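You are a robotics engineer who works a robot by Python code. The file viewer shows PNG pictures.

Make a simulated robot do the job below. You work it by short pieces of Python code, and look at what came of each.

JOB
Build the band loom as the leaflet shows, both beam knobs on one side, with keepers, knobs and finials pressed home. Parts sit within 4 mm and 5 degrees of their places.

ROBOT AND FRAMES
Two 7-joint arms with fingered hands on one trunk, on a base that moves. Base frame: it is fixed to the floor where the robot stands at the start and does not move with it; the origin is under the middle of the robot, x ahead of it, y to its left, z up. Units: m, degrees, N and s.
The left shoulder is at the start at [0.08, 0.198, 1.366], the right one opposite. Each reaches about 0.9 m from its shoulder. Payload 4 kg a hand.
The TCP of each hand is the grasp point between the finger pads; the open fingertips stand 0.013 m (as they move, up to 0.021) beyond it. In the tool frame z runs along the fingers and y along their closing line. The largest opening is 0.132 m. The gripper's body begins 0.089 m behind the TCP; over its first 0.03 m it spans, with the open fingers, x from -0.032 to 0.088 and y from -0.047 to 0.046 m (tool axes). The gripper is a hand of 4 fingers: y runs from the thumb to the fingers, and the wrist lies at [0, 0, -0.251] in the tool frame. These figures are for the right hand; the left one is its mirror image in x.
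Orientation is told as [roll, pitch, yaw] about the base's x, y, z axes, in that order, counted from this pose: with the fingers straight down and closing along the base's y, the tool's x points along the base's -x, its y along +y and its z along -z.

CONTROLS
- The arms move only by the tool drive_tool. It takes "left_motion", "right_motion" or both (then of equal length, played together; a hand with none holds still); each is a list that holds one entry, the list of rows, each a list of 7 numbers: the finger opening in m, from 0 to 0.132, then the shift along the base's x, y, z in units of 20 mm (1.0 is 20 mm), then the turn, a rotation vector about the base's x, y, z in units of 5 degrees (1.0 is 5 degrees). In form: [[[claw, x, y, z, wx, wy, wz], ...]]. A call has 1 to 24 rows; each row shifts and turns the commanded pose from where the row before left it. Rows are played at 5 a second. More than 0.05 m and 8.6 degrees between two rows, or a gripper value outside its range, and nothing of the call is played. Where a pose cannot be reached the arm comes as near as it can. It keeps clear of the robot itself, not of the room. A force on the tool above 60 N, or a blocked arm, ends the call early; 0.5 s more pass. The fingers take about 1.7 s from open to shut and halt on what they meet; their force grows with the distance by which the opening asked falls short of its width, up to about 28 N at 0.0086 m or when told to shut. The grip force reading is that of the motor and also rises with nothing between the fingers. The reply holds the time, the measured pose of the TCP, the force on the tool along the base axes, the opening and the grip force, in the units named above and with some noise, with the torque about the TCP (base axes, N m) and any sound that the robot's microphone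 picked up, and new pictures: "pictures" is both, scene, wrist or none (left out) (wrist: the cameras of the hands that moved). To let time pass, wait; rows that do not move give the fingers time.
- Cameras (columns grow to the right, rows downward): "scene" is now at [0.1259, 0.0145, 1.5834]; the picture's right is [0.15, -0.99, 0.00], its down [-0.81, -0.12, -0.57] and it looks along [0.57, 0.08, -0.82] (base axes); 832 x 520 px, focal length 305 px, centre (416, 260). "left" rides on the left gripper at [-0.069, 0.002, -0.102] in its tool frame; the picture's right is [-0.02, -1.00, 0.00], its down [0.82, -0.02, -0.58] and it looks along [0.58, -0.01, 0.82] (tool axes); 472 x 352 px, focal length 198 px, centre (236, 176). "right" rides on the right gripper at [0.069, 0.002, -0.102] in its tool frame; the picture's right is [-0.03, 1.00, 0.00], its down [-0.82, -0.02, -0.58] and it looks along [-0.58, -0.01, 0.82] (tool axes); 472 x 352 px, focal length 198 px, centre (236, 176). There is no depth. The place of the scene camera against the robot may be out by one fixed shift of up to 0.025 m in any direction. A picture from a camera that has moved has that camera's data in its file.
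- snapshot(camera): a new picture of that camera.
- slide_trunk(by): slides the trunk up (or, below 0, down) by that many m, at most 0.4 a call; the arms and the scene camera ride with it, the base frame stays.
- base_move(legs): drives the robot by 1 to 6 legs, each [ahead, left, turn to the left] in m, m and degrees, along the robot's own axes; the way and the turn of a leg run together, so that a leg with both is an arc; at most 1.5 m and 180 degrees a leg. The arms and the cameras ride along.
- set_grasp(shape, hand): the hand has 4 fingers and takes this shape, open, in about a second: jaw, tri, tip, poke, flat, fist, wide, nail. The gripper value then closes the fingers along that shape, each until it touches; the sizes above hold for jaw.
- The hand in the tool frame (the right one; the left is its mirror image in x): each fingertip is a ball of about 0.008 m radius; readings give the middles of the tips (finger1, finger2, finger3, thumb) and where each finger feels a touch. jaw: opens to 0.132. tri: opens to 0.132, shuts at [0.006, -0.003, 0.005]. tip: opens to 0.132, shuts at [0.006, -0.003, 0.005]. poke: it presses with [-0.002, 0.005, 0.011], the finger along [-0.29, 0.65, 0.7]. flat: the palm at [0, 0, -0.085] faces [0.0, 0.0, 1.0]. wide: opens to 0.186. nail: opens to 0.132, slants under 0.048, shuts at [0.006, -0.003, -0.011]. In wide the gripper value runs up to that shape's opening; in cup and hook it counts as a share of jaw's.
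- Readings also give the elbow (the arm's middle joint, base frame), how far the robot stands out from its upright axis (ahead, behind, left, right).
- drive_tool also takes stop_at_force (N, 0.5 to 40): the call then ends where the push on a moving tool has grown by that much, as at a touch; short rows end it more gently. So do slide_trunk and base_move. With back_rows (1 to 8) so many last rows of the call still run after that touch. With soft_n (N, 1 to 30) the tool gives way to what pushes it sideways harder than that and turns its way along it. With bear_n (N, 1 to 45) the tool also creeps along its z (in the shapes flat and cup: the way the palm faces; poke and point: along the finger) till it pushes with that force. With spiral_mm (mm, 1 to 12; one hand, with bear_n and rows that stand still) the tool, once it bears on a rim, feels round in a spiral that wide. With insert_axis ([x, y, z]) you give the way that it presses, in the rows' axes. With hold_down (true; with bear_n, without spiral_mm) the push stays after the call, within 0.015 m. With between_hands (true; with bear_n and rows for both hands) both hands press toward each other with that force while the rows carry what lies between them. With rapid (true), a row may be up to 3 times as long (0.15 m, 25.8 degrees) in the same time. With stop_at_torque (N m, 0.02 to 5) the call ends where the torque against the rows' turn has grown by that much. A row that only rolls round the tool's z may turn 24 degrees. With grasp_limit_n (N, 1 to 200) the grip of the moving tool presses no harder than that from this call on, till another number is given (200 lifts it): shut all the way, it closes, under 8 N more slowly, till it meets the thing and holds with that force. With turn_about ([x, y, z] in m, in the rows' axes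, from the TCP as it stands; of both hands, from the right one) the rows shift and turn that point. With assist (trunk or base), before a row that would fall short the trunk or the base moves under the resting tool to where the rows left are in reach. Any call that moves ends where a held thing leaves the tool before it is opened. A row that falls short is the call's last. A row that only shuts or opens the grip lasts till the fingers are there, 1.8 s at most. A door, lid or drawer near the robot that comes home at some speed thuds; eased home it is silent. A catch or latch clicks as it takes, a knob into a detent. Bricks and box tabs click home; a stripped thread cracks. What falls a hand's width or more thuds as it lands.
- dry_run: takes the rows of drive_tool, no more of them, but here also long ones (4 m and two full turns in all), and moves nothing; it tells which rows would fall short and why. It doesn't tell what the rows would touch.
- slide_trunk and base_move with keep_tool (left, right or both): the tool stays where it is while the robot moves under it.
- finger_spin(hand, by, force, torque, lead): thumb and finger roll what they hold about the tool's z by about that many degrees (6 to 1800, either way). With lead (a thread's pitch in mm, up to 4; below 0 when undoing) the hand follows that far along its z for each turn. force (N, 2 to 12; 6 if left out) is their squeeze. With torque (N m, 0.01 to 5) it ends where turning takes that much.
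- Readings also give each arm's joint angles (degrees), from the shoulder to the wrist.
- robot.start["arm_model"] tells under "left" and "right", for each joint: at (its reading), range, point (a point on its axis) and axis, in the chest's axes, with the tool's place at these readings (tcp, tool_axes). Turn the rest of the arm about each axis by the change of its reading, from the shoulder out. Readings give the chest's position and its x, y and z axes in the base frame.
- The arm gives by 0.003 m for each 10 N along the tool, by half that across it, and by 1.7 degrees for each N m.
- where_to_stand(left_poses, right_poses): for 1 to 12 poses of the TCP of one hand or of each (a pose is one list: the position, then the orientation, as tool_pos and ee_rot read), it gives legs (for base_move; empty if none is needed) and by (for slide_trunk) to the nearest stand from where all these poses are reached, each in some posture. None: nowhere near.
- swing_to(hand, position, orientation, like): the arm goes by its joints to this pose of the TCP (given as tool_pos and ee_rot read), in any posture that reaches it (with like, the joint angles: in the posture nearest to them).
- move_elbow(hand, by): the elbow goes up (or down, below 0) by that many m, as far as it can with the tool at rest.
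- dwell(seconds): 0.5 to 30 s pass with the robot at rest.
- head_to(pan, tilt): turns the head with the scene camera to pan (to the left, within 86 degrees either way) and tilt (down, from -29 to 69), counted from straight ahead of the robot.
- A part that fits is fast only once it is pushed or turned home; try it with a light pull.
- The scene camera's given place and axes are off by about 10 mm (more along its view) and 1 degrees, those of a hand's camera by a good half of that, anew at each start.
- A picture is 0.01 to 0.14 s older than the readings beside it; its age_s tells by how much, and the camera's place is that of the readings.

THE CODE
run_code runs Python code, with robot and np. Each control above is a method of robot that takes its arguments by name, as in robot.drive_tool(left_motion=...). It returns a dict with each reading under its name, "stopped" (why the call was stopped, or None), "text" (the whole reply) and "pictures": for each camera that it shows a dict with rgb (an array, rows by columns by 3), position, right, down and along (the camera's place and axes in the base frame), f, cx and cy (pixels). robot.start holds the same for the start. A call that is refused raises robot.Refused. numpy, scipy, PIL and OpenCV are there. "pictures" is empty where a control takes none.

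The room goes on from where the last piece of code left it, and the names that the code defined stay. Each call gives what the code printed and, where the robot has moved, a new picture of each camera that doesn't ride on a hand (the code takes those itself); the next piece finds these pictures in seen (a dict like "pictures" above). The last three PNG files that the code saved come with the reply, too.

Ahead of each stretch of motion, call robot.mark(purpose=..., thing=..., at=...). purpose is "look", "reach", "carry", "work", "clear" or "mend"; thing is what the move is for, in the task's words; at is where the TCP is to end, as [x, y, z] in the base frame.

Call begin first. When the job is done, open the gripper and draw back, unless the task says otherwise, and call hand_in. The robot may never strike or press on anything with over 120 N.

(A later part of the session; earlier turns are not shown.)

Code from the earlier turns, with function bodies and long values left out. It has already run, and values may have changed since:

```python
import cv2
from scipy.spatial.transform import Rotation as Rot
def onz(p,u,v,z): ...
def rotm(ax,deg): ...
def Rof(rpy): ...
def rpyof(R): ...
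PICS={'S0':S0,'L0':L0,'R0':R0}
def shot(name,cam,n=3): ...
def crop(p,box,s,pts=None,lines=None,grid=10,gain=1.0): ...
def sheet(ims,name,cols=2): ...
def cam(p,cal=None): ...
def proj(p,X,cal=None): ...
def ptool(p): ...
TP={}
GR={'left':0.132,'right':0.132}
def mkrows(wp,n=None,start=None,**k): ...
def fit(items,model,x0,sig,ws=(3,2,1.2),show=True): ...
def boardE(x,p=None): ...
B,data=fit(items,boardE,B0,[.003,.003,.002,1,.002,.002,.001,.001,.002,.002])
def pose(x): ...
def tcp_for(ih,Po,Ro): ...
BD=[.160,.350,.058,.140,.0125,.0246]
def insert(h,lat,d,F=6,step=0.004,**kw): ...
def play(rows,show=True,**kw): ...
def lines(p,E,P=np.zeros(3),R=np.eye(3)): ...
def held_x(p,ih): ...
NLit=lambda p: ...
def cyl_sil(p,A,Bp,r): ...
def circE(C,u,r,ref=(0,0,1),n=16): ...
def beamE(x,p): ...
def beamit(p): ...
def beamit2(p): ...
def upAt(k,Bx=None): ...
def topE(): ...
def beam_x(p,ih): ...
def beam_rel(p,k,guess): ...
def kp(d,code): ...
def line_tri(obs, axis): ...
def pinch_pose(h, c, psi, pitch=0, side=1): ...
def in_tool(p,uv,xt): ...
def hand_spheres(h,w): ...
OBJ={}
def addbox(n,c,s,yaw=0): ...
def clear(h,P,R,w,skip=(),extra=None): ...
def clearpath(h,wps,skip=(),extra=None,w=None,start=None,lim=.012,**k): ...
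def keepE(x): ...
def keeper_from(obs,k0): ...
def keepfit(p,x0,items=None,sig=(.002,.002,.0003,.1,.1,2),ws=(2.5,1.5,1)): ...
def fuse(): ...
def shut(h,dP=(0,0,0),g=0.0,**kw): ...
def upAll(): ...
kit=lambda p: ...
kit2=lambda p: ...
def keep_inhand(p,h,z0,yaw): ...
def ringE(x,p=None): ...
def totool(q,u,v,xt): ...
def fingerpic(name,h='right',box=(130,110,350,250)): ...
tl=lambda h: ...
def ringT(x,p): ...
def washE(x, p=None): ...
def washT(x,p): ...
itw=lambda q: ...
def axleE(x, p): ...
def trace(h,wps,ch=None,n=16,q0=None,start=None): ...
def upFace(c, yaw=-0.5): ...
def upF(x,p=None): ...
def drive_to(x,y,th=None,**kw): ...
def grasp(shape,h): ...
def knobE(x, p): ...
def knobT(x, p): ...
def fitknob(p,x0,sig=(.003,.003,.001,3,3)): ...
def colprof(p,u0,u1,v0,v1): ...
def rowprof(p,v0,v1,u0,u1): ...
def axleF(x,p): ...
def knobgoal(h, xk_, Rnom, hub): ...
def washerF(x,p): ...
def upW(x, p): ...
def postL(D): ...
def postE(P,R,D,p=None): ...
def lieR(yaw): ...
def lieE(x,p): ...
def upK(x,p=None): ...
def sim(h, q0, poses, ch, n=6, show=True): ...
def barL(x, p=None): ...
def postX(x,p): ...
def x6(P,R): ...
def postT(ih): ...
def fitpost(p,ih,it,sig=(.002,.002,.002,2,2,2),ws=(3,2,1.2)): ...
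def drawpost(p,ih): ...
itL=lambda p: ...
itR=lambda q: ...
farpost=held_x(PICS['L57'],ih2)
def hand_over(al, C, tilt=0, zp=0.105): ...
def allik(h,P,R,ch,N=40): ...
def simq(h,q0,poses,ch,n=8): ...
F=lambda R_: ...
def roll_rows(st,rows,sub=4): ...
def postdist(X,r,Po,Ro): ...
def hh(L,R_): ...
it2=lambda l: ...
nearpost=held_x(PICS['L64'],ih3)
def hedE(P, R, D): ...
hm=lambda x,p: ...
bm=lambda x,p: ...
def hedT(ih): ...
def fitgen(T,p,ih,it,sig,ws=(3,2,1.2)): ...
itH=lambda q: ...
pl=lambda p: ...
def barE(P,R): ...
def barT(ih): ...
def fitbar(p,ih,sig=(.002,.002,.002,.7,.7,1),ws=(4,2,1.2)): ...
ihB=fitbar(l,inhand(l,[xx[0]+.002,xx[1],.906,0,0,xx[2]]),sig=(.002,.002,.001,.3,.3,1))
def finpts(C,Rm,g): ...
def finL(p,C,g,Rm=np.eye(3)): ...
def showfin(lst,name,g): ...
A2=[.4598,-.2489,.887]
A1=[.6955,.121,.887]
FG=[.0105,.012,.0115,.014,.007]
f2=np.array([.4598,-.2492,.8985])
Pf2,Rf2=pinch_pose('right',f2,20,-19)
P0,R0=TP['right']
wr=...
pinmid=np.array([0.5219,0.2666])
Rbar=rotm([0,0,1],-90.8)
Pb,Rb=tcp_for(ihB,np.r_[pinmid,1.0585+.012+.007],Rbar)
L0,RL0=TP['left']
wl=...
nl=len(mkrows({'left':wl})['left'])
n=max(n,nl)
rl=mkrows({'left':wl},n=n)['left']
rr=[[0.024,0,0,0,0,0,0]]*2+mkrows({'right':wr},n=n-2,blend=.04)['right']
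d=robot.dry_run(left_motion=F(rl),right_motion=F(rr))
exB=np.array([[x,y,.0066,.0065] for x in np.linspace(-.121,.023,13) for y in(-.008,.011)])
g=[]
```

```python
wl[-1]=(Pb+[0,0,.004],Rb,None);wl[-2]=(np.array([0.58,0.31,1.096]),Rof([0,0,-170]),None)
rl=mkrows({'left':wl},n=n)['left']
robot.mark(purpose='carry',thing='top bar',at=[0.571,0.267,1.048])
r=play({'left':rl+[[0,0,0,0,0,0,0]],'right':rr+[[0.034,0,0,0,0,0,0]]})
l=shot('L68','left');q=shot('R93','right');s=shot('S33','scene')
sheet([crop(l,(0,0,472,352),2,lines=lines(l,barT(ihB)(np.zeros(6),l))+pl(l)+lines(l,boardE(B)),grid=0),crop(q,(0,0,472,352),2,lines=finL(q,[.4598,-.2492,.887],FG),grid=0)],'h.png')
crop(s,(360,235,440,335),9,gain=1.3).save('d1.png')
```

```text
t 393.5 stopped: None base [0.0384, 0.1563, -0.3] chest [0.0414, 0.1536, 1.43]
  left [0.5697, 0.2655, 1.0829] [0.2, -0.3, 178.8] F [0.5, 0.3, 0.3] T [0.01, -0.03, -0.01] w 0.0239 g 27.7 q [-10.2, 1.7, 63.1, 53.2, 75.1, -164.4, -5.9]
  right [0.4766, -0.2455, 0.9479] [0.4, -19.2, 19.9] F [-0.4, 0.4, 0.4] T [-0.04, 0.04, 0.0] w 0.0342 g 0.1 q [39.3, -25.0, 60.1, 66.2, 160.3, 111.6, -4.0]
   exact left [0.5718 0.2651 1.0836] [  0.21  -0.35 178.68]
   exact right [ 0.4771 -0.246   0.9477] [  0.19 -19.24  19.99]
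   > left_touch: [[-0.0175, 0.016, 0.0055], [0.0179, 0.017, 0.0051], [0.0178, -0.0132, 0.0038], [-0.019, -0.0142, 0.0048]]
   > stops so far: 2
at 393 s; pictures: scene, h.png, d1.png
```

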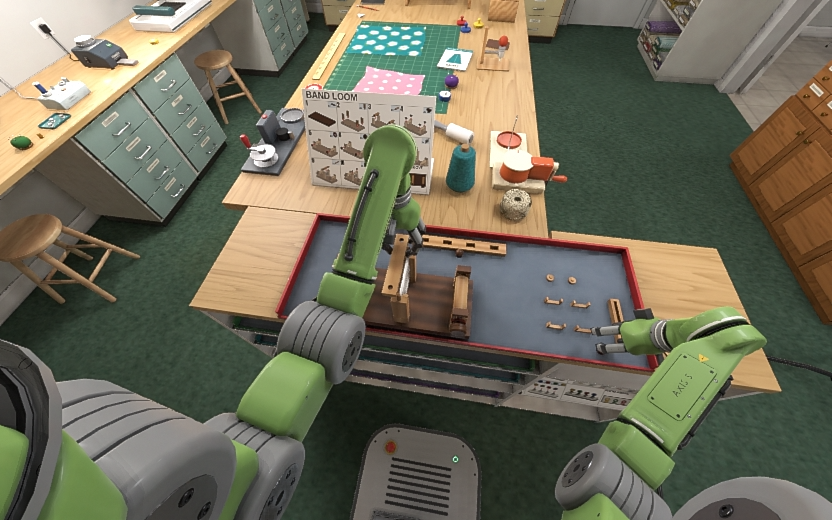

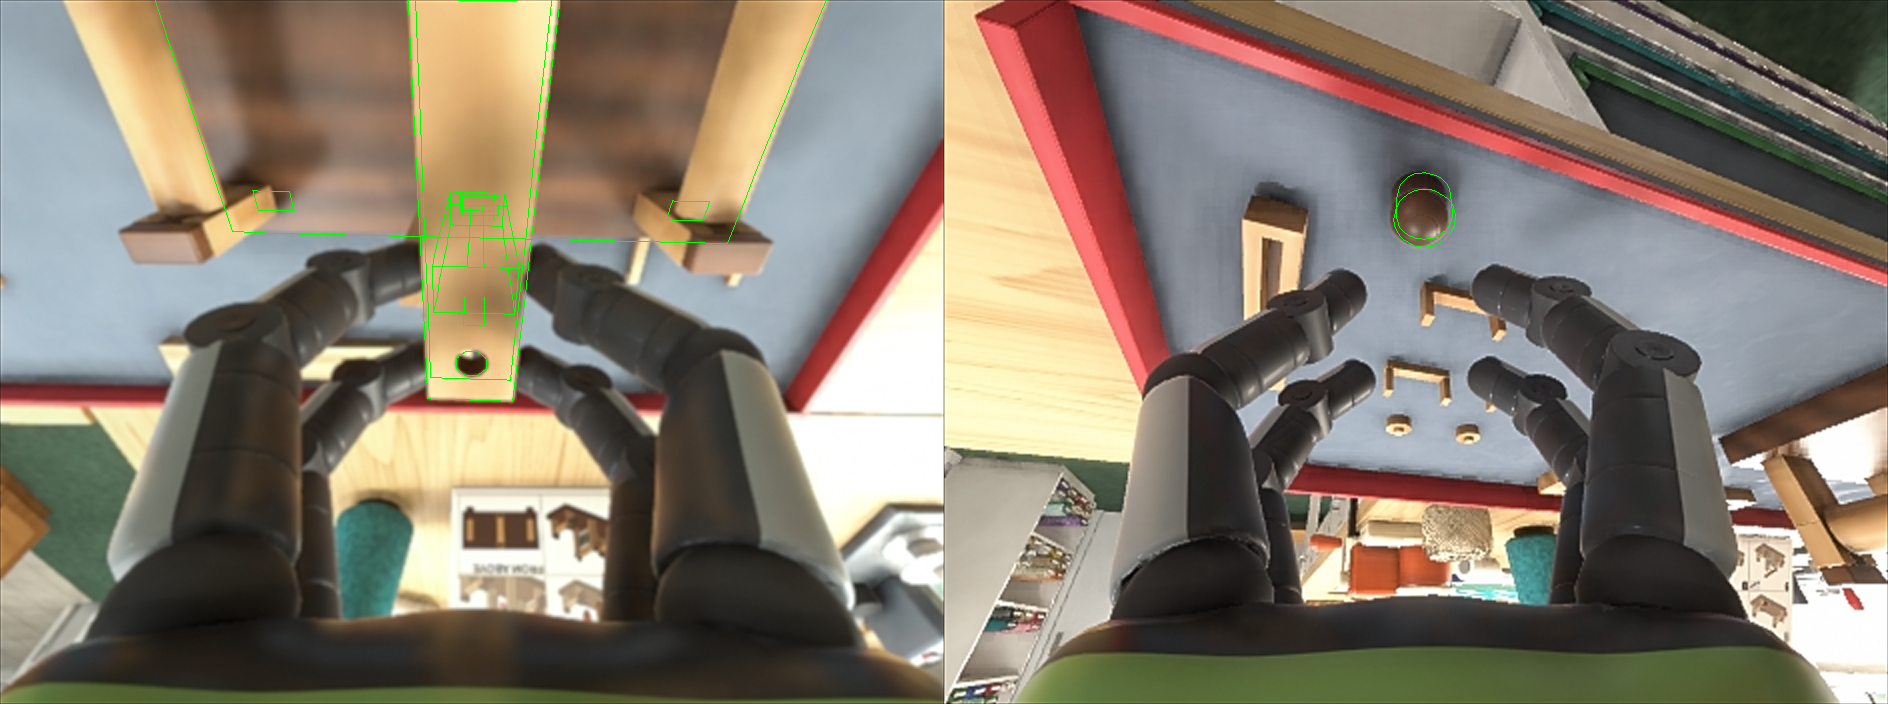

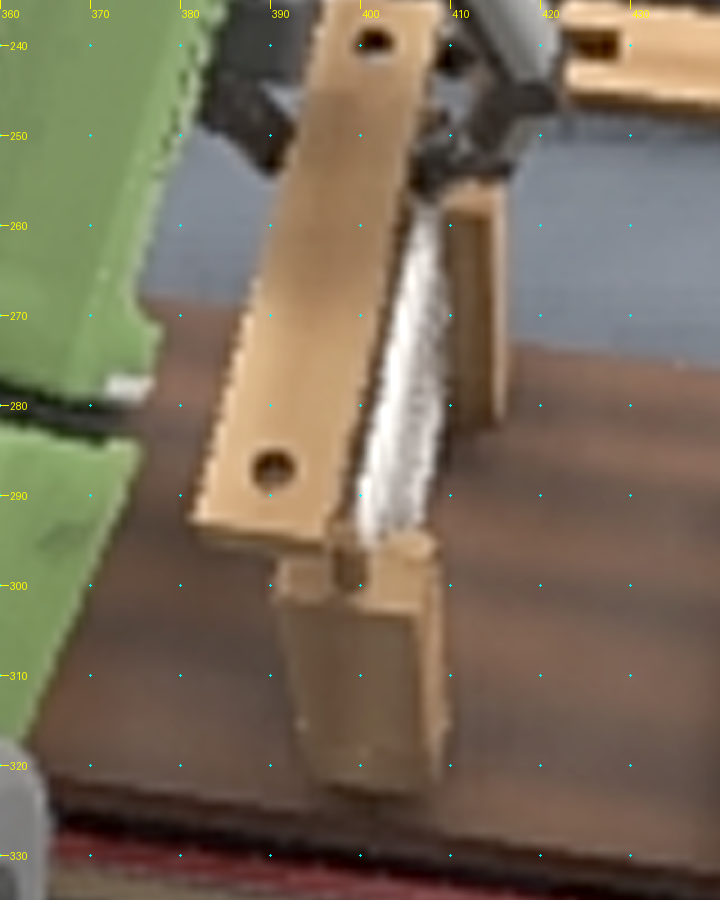

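```python
print(r['text'][-700:])
s0=PICS['S30'];s=PICS['S33'];l=PICS['L68']
print(cam(s0)[0],cam(s)[0])
sheet([crop(s0,(320,235,490,350),5.5,gain=1.3,lines=lines(s0,boardE(B)[:4])),crop(s,(320,235,490,350),5.5,gain=1.3,lines=lines(s,boardE(B)[:4]))],'d2.png',2)
crop(l,(50,60,400,200),5.5,gain=1.3,grid=10).save('d3.png')
```

```text
.0342
right_grip_force: 0.1
right_shape: jaw
right_fingertips: [[0.0183, 0.025, 0.0045], [-0.0177, 0.0249, 0.0055], [-0.0177, -0.0248, 0.005], [0.0176, -0.0245, 0.0057]]
right_joint angles: [39.3, -25.0, 60.1, 66.2, 160.3, 111.6, -4.0]
right_elbow: [0.1607, -0.0806, 1.1627]
left joints allow a turn about the tool's z of: [160.0, -200.0]
right joints allow a turn about the tool's z of: [180.0, -170.0]
trunk travel left (down, up): [-0.82, 0.02]
robot x, y, heading: [0.0384, 0.1563, -0.3]
stands out: [0.583, 0.275, 0.276, 0.481]
chest position: [0.0414, 0.1536, 1.43]
chest axes: [[1.0, -0.0049, -0.0019], [0.0049, 1.0, 0.0006], [0.0019, -0.0006, 1.0]]
head pan, tilt: [7.9, 58.1]
stops so far: 2
[0.1718 0.1641 1.6541] [0.1705 0.1637 1.6537]
at 393 s; pictures: d2.png, d3.png
```

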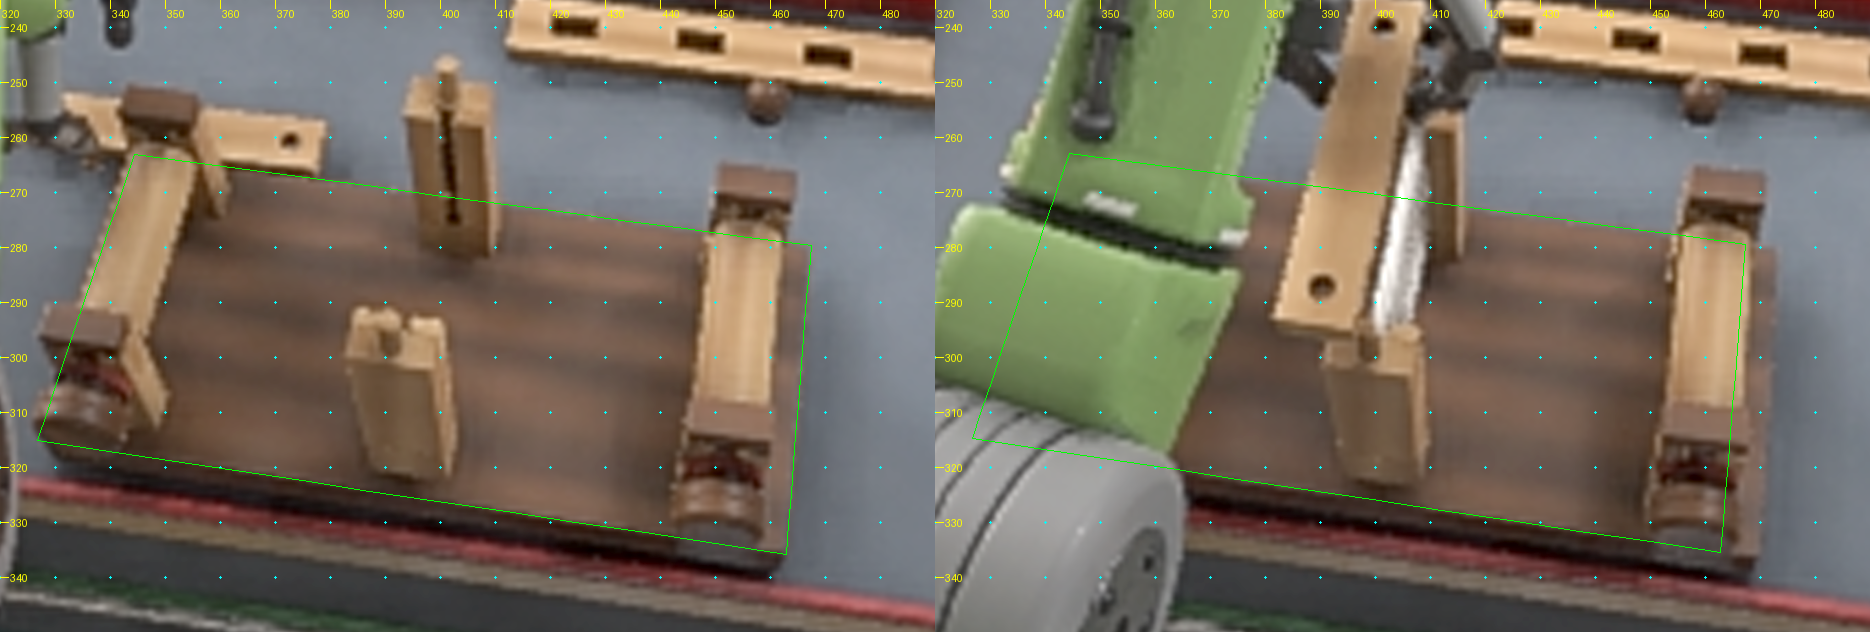

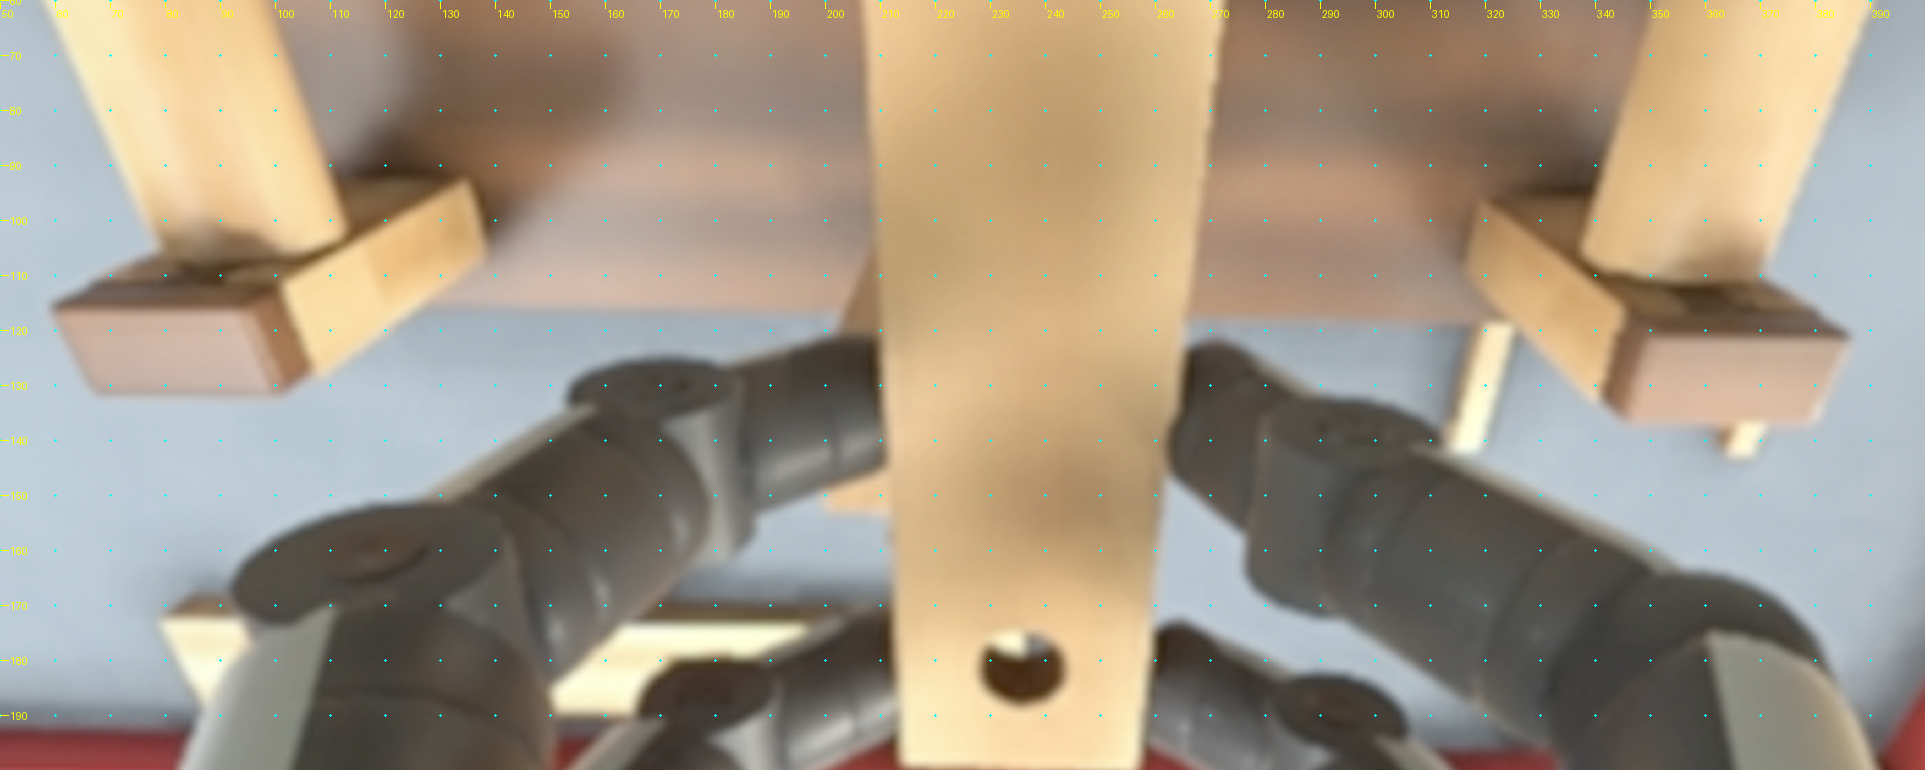

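```python
u=[onz(l,*uv,.9135) for uv in ((135,92.7),(138.2,105.5),(319.3,96.5),(316.3,109.5))];print(np.array(u),np.mean(u,0))
e=[onz(l,*uv,.9135) for uv in ((140,116),(315,118.4))];print(e,np.degrees(np.arctan2(e[0][0]-e[1][0],e[1][1]-e[0][1])))
k=[onz(l,*uv,1.0025) for uv in ((59.5,116),(94,116.5),(101.5,131.7),(67,131.3),(350.7,120.7),(386,120.8),(380,136.7),(346,136.5))];print(np.array(k),np.mean(k,0))
a_,b_=np.mean(k[:4],0),np.mean(k[4:],0);print('yaw keepers',np.degrees(np.arctan2(a_[0]-b_[0],b_[1]-a_[1])));a_,b_=np.mean(u[:2],0),np.mean(u[2:],0);print('yaw uprights',np.degrees(np.arctan2(a_[0]-b_[0],b_[1]-a_[1])))
print('post corner',onz(l,199.8,152.7,1.035))
ihB2=fitbar(l,ihB,sig=(.001,.001,.001,.3,1.5,1),ws=(2,1.2));xB=held_x(l,ihB2);Po,Ro=pose(xB)
print(Po,'holes',Po+Ro@[0,-.062,0],Po+Ro@[0,.062,0],'yaw',np.degrees(np.arctan2(Ro[1,1],Ro[0,1])))
Bn=B.copy();Bn[:2]=[.5211,.253]
Bs,dd=fit([(s,0,.1,.9),(s,1,.22,.4),(s,3,.5,.6),(s,3,.7,.8)],lambda x,p:boardE([x[0],x[1],.9135,x[2]]+BD),[.5211,.253,-.5],[.003,.005,1],ws=(2,1))
Bs0,dd=fit([(s0,0,.1,.9),(s0,1,.22,.4),(s0,3,.5,.6),(s0,3,.7,.8)],lambda x,p:boardE([x[0],x[1],.9135,x[2]]+BD),[.5211,.268,-.5],[.003,.005,1],ws=(2,1))
sheet([crop(s,(375,275,420,330),16,gain=1.3),crop(s0,(375,275,420,330),16,gain=1.3)],'d4.png',2)
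```

```text
[[0.5681 0.1278 0.9135]
 [0.5847 0.1275 0.9135]
 [0.5694 0.3715 0.9135]
 [0.5864 0.3717 0.9135]] [0.5771 0.2496 0.9135]
[array([0.5992, 0.126 , 0.9135]), array([0.5988, 0.3729, 0.9135])] 0.10229754779647053
[[0.5701 0.0928 1.0025]
 [0.57   0.1261 1.0025]
 [0.5855 0.1274 1.0025]
 [0.5857 0.0925 1.0025]
 [0.5702 0.3724 1.0025]
 [0.5698 0.4058 1.0025]
 [0.5861 0.4071 1.0025]
 [0.5865 0.3733 1.0025]] [0.578  0.2497 1.0025]
yaw keepers -0.06981299836572925
yaw uprights -0.3582611082163447
post corner [0.5898 0.2314 1.035 ]
fit [-0.0003 -0.0001 -0.0001  0.0071  0.7372 -0.1398] 
 sd [0.0004 0.0001 0.0004 0.2943 0.4214 0.0869] 
 res [(1, 0.03), (1, 0.05), (3, -0.14), (3, 0.04), (2, 0.08), (12, -0.2), (13, -0.18), (14, -0.17), (15, -0.05), (16, -0.19), (17, -0.1), (18, 0.52), (19, -0.47)]
[0.5226 0.2649 1.0827] holes [0.4606 0.2658 1.0818] [0.5846 0.2639 1.0836] yaw -0.8567718911839264
fit [ 0.5207  0.2508 -0.5219] 
 sd [0.0005 0.0005 0.3977] 
 res [(0, -0.0), (1, 0.01), (3, -0.1), (3, 0.1)]
fit [ 0.5213  0.2677 -0.6804] 
 sd [0.0005 0.0005 0.4071] 
 res [(0, -0.1), (1, -0.13), (3, -0.05), (3, -0.11)]
at 393 s; pictures: d4.png
```

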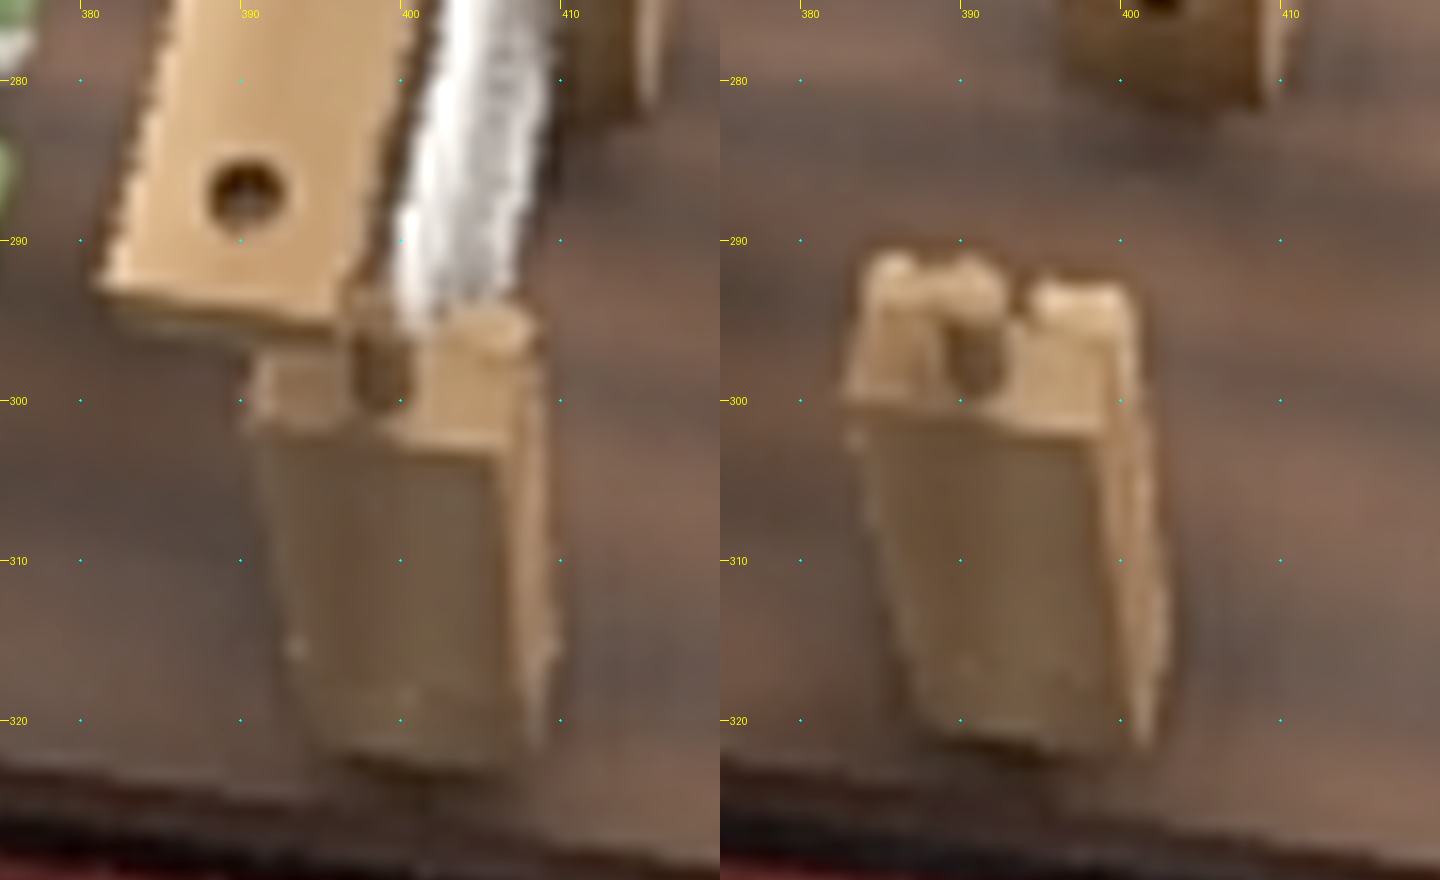

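```python
dL=np.array([-0.0005,-0.017,0])
for k in ['board','upNL','upNR','upFL','upFR','beamL','beamR','axleL','axleR','kpNL','kpNR','kpFL','kpFR','washL','washR','knobL','knobR','postF','postN','pinF','pinN','heddle']:
    OBJ[k]=(OBJ[k][0]+dL,)+OBJ[k][1:]
B_old=B.copy();B=B.copy();B[:2]+=dL[:2];B[3]=-0.2
farpost[:3]=[0.5785,0.2497,.9135];farpost[3:]=[0,0,179.8];nearpost[:3]=[0.4625,0.250,.9135];nearpost[3:]=[0,0,-.2]
q=PICS['R93']
sheet([crop(q,(215,78,265,132),15,gain=1.5),crop(q,(215,78,265,132),15,gain=1.5,lines=finL(q,[.4598,-.2497,.887],FG))],'d5.png',2)
```

```text
at 393 s; pictures: d5.png
```

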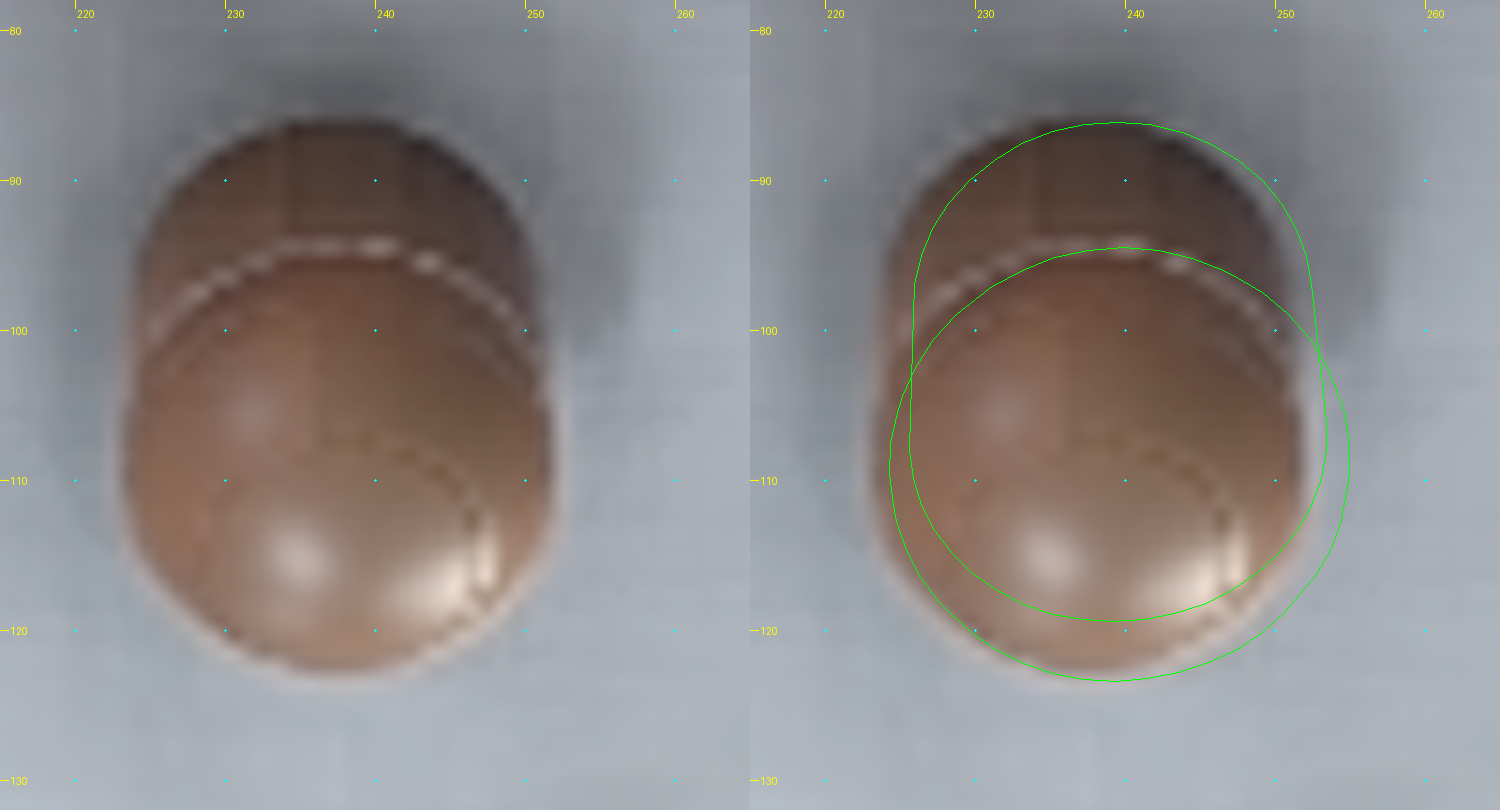

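```python
FG=[.0105,.012,.011,.014,.007]
TP['left']=ptool(l);TP['right']=ptool(q)
Rbar=rotm([0,0,1],-90.15)
ihBm=((ihB2[0]),Rot.from_rotvec(Rot.from_matrix(ihB2[1]@ihB[1].T).as_rotvec()*[1,.6,1]).as_matrix()@ihB[1])
Pb,Rb=tcp_for(ihBm,np.r_[0.5202,0.2496,1.0585+.012+.003],Rbar);print(Pb,rpyof(Rb))
f2=np.array([.4603,-.251,.8985]);Pf2,Rf2=pinch_pose('right',f2,20,-19)
print({k:round(float(v)*1000,1) for k,v in clear('right',Pf2,Rf2,.033).items() if v<.012})
robot.mark(purpose='carry',thing='top bar',at=[float(Pb[0]),float(Pb[1]),1.048])
rows=mkrows({'left':[(Pb+[0,0,.004],Rb,None),(Pb,Rb,None)],'right':[(Pf2+[0,0,.02],Rf2,0.033),(Pf2,Rf2,0.033)]},n=5,blend=.005)
r=play({'left':rows['left']+[[0,0,0,0,0,0,0]],'right':rows['right']+[[.033,0,0,0,0,0,0]]})
l=shot('L69','left');q=shot('R94','right');s=shot('S34','scene')
sheet([crop(l,(50,60,400,200),2.7,gain=1.3,grid=0,lines=pl(l)),crop(l,(211,160,261,205),14,gain=1.5),crop(q,(186,105,286,195),8,gain=1.4,lines=finL(q,[.4603,-.251,.887],FG)),crop(s,(380,275,425,330),13,gain=1.3)],'d6.png',2)
```

```text
[0.5694 0.2504 1.0739] [  0.0131  -0.9011 179.3951]
{'floor': 3.5, 'nearrim': 11.2, 'hstand': 5.3, 'fin2': 3.4, 'cr1': 9.5}
t 394.9 stopped: None base [0.0384, 0.1563, -0.3] chest [0.0412, 0.1534, 1.4304]
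  left [0.5689, 0.2499, 1.0743] [0.0, -0.8, 179.4] F [0.0, -0.7, -0.9] T [-0.03, 0.01, 0.0] w 0.0238 g 27.5 q [-12.1, 0.1, 66.7, 48.1, 67.0, -155.7, -11.4]
  right [0.4718, -0.246, 0.9095] [0.0, -18.9, 20.0] F [0.1, 0.0, -0.3] T [-0.03, -0.01, -0.03] w 0.0336 g 0.0 q [39.4, -22.6, 52.6, 66.7, 163.2, 105.2, -2.4]
   exact left [0.5693 0.2507 1.0757] [ -0.02  -0.8  179.49]
   exact right [ 0.4726 -0.2438  0.9091] [  0.08 -18.96  20.02]
   > left_touch: [[-0.0185, 0.0161, 0.0052], [0.0171, 0.0164, 0.0041], [0.0176, -0.0145, 0.0042], [-0.0175, -0.0135, 0.006]]
   > stops so far: 2
at 395 s; pictures: scene, d6.png
```

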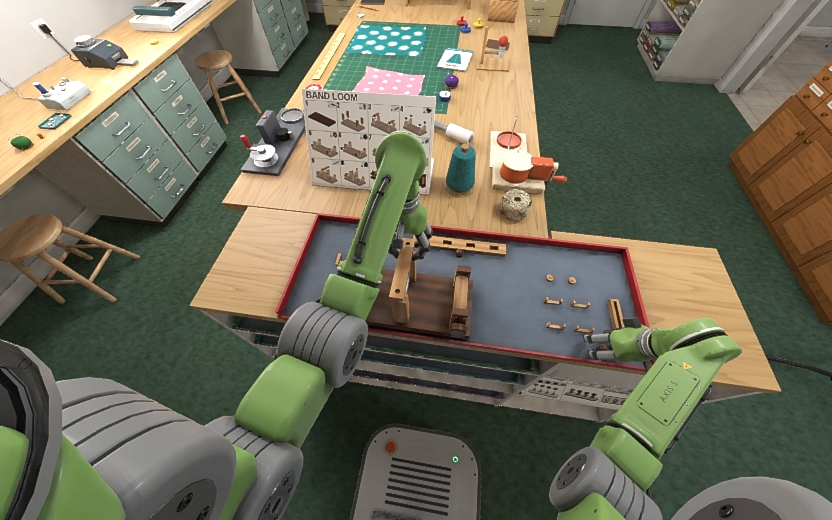

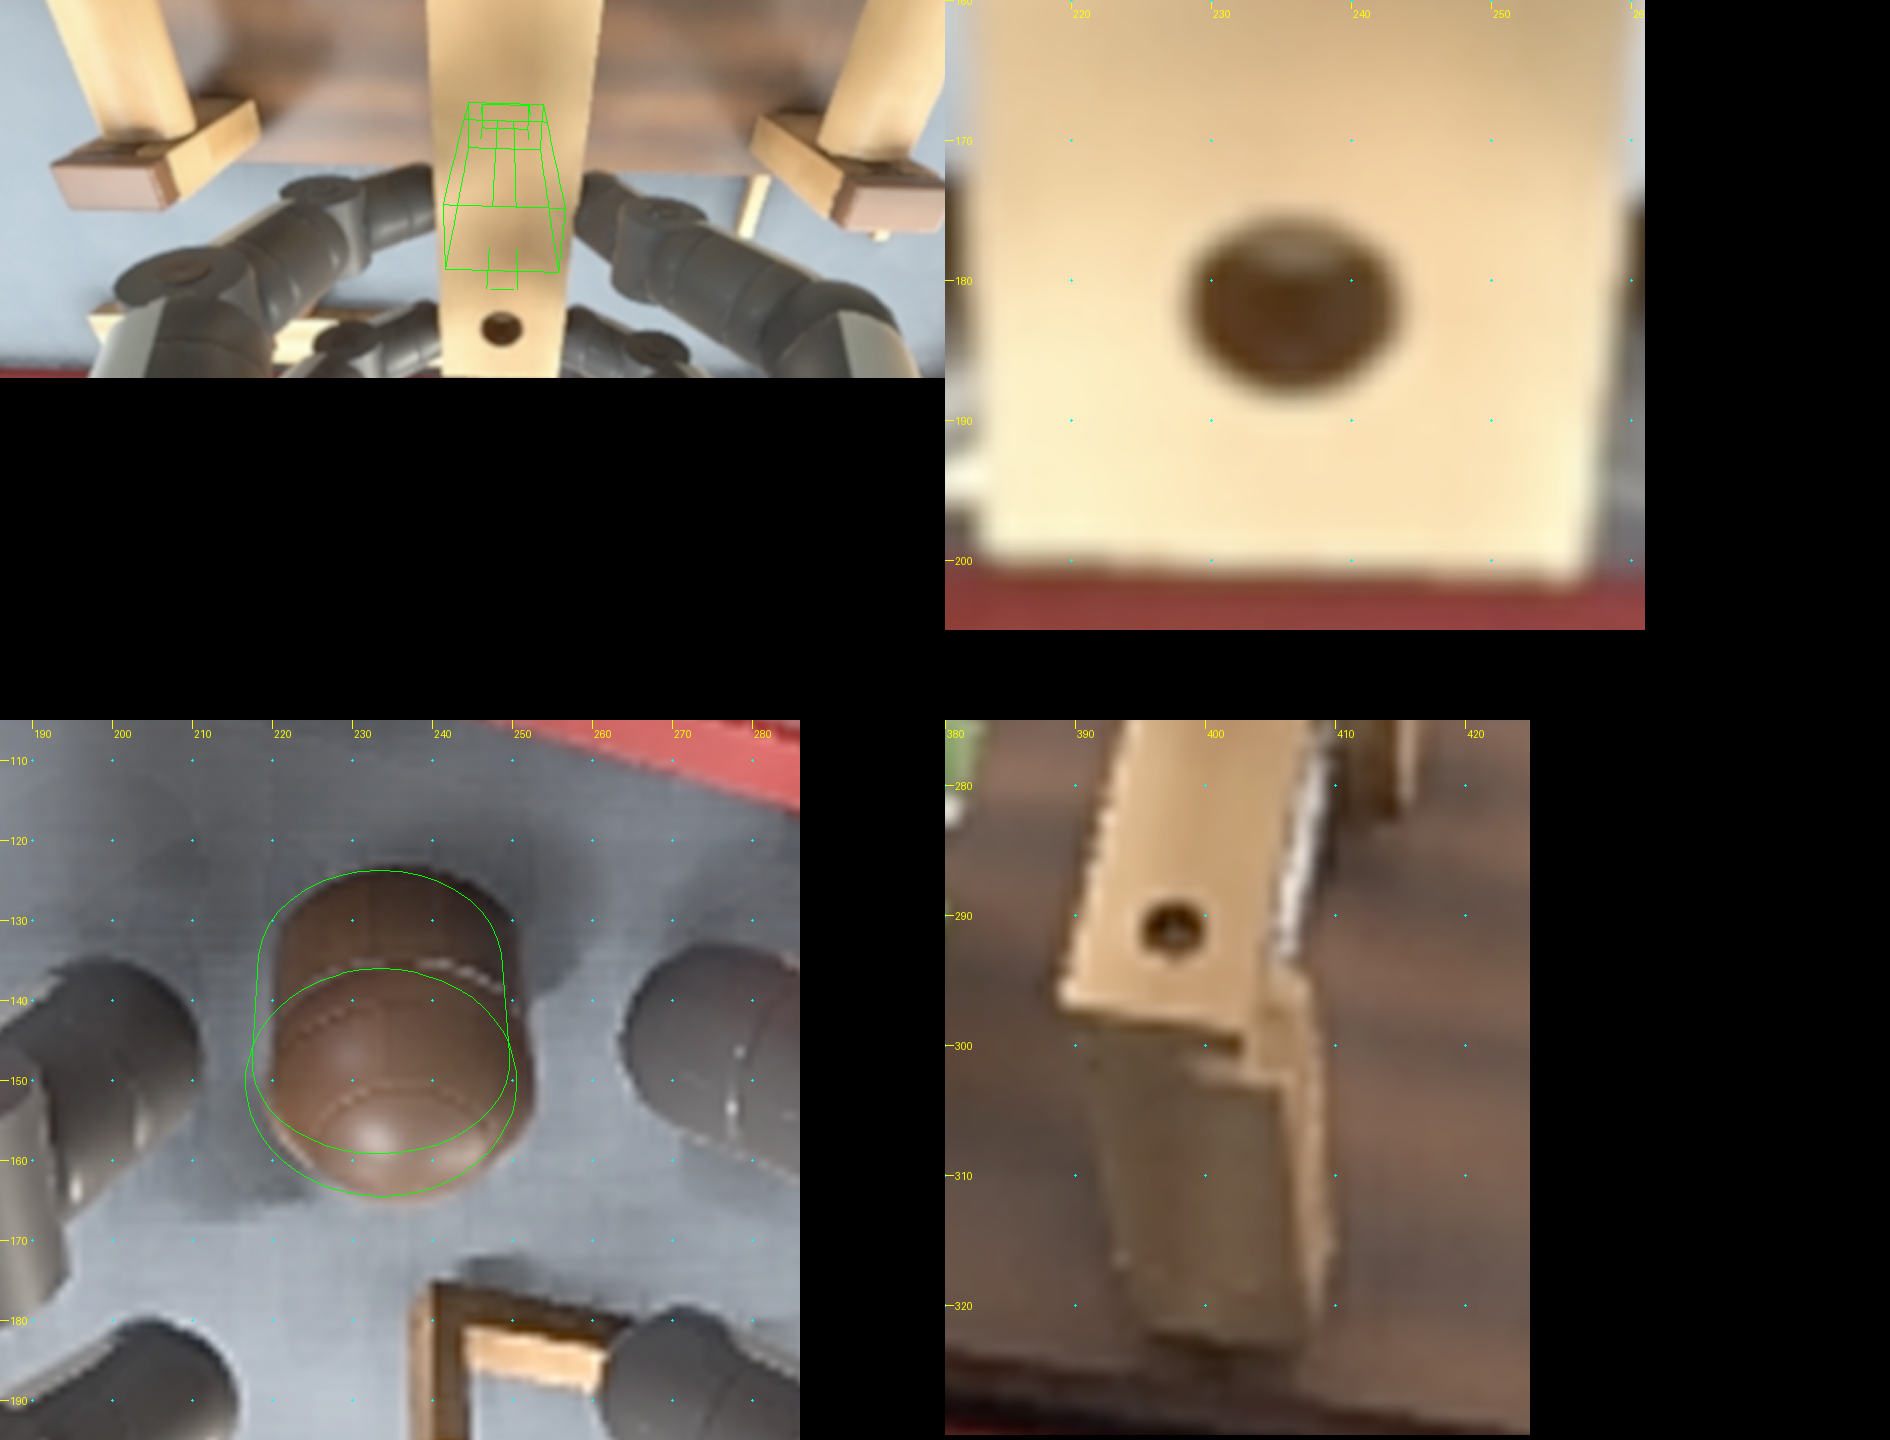

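```python
l=PICS['L69'];s=PICS['S34'];s3=PICS['S33']
sheet([crop(l,(60,85,160,145),9.5,gain=1.3),crop(l,(320,90,420,150),9.5,gain=1.3)],'d7.png',2)
ihB3=fitbar(l,ihB2,sig=(.0005,.0005,.0005,.3,.5,.5),ws=(1.5,1.0));xB=held_x(l,ihB3);Po,Ro=pose(xB)
print(Po,'holes',Po+Ro@[0,-.062,0],Po+Ro@[0,.062,0],'yaw',np.degrees(np.arctan2(Ro[1,1],Ro[0,1])))
print(cam(s)[0],cam(s3)[0])
print('scene near hole',onz(s,397.5,291.0,1.0742),'far hole',)
print('scene near pin base (S33)',onz(s3,398.8,299.0,1.035),'post back right corner',onz(s3,406.3,303.2,1.035),onz(s,406.3,303,1.035))
sheet([crop(s,(380,232,430,330),10,gain=1.3,lines=pl(s)+lines(s,barE(Po,Ro))),crop(s3,(380,232,430,330),10,gain=1.3,lines=pl(s3)),crop(s,(380,232,430,330),10,gain=1.3)],'d8.png',3)
```

```text
fit [ 0.0003 -0.0001  0.      0.0115  0.0216  0.3306] 
 sd [0.0003 0.0001 0.0003 0.2944 0.3136 0.087 ] 
 res [(1, -0.05), (1, 0.07), (3, 0.2), (3, -0.01), (2, -0.01), (12, -0.23), (13, -0.1), (14, -0.12), (15, -0.14), (16, -0.41), (17, -0.16), (18, -0.27), (19, -0.13)]
[0.5204 0.2502 1.0753] holes [0.4584 0.2506 1.0748] [0.5824 0.2498 1.0757] yaw -0.3838401198048403
[0.1703 0.1635 1.6542] [0.1705 0.1637 1.6537]
scene near hole [0.4573 0.2515 1.0742] far hole
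scene near pin base (S33) [0.4575 0.251  1.035 ] post back right corner [0.4499 0.2329 1.035 ] [0.4505 0.2329 1.035 ]
at 395 s; pictures: d7.png, d8.png
```

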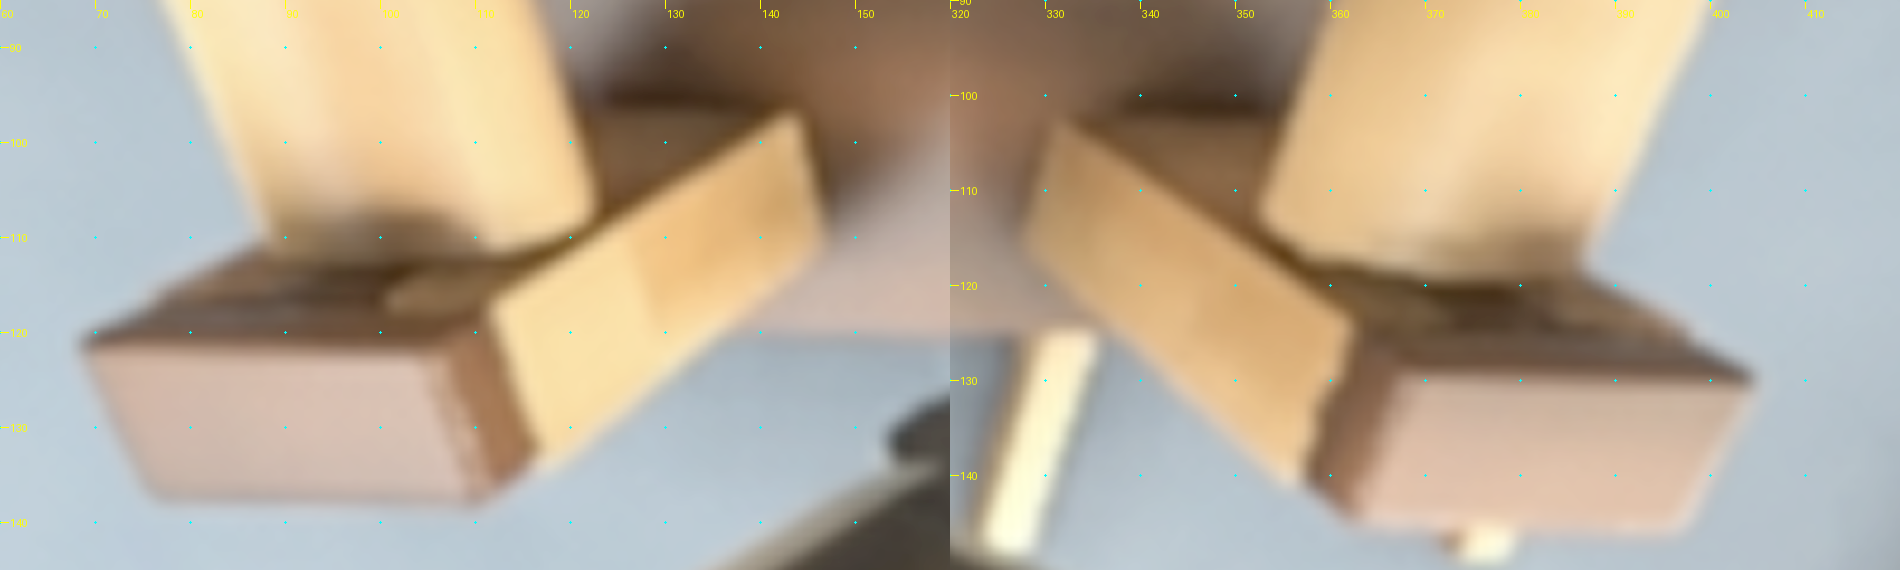

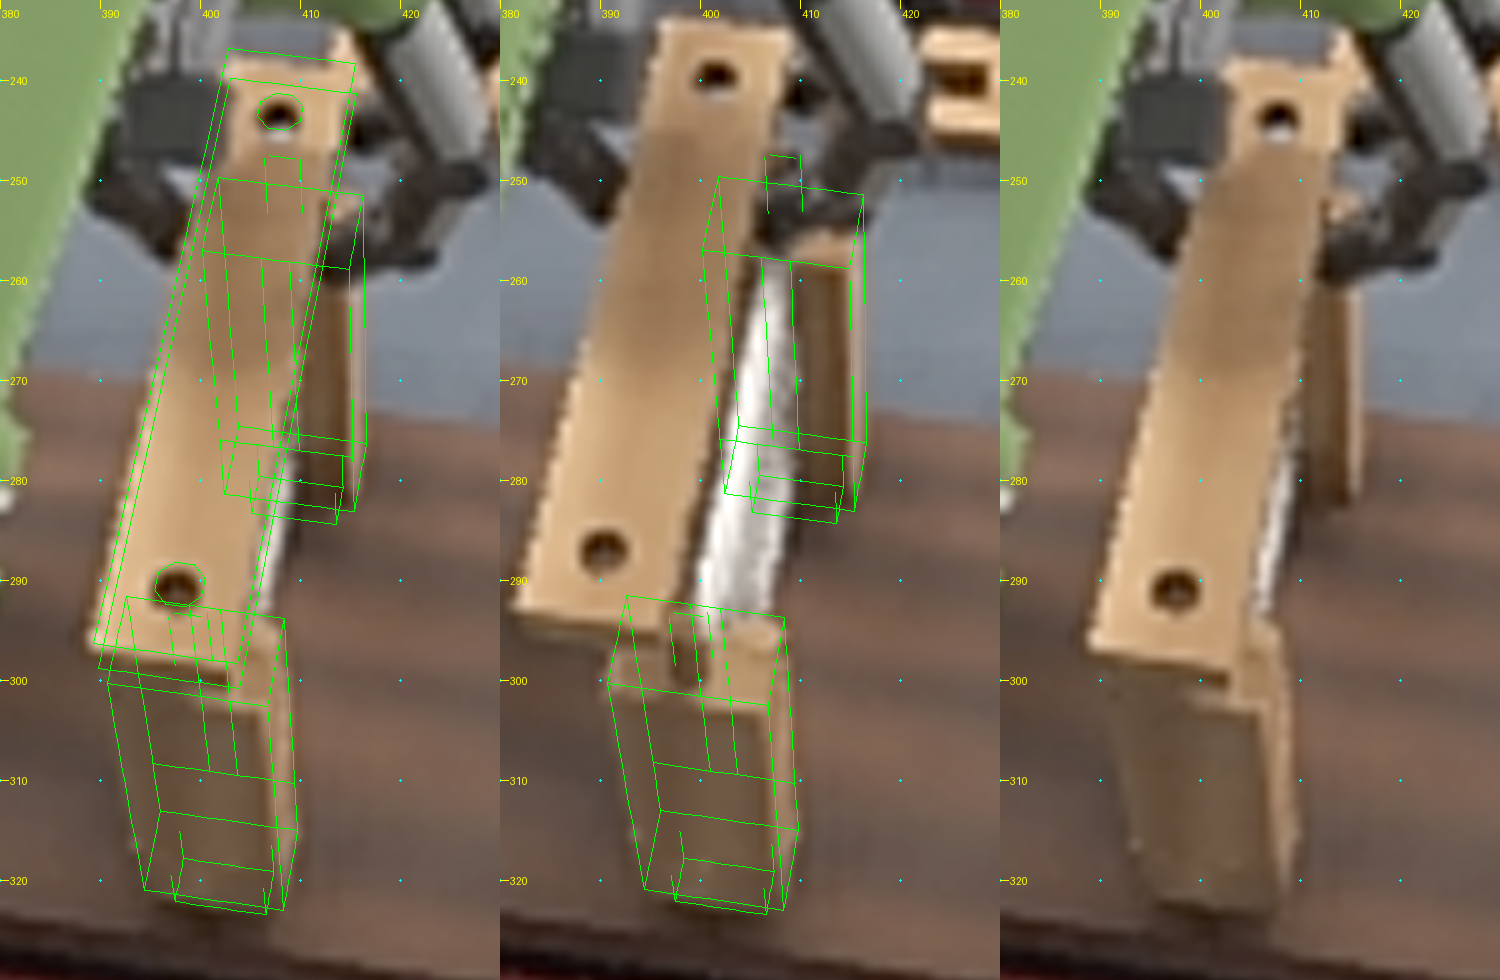

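```python
k=np.mean([onz(l,*uv,1.0025) for uv in ((69,121.8),(104.5,122.7),(110.3,138.3),(76,137.6),(368,129),(404,130),(397,146),(363,145.3))],0)
u=np.mean([onz(l,*uv,.9135) for uv in ((144,97),(147,110),(331.2,102.3),(327.8,115.7))],0)
pinF=(k+u)/2+[0.0044,0,0];hole=Po+Ro@[0,.062,0];off=(pinF-hole)[:2];print(k,u,pinF,hole,off)
if np.linalg.norm(off)<.0025:
    robot.mark(purpose='work',thing='top bar',at=[0.569,0.25,1.048])
    r=insert('left',[off[0]*.7,(off[1]-.0005)/2,-0.001],[0,0,-0.031],F=5)
    l=shot('L70','left');s=shot('S35','scene')
    sheet([crop(l,(186,110,286,210),9,gain=1.3),crop(s,(380,232,430,330),9,gain=1.3)],'d9.png',2)
```

```text
[0.5792 0.2501 1.0025] [0.5778 0.2506 0.9135] [0.5829 0.2503 0.958 ] [0.5824 0.2498 1.0757] [0.0005 0.0006]
t 397.3 stopped: stopped in row 9 (left hand): the force on the tool changed by as much as was asked; the commanded pose now lies on the row's line, as far along as the tool got base [0.0384, 0.1563, -0.3] chest [0.0421, 0.1525, 1.4307]
  left [0.5706, 0.2519, 1.0487] [0.1, -0.8, 179.4] F [-1.2, 0.6, 1.3] T [-0.07, -0.08, 0.03] w 0.0239 g 28.4 q [-12.1, 0.8, 60.4, 52.0, 62.7, -150.7, -15.7]
   exact left [0.5703 0.2508 1.0491] [  0.02  -0.74 179.37]
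   > left_touch: [[-0.0179, 0.0163, 0.0059], [0.0182, 0.0166, 0.0061], [0.0182, -0.0151, 0.0051], [-0.0172, -0.0135, 0.0053]]
   > stops so far: 2
   went [ 0.001   0.0001 -0.0266]
at 397 s; pictures: scene, d9.png
```

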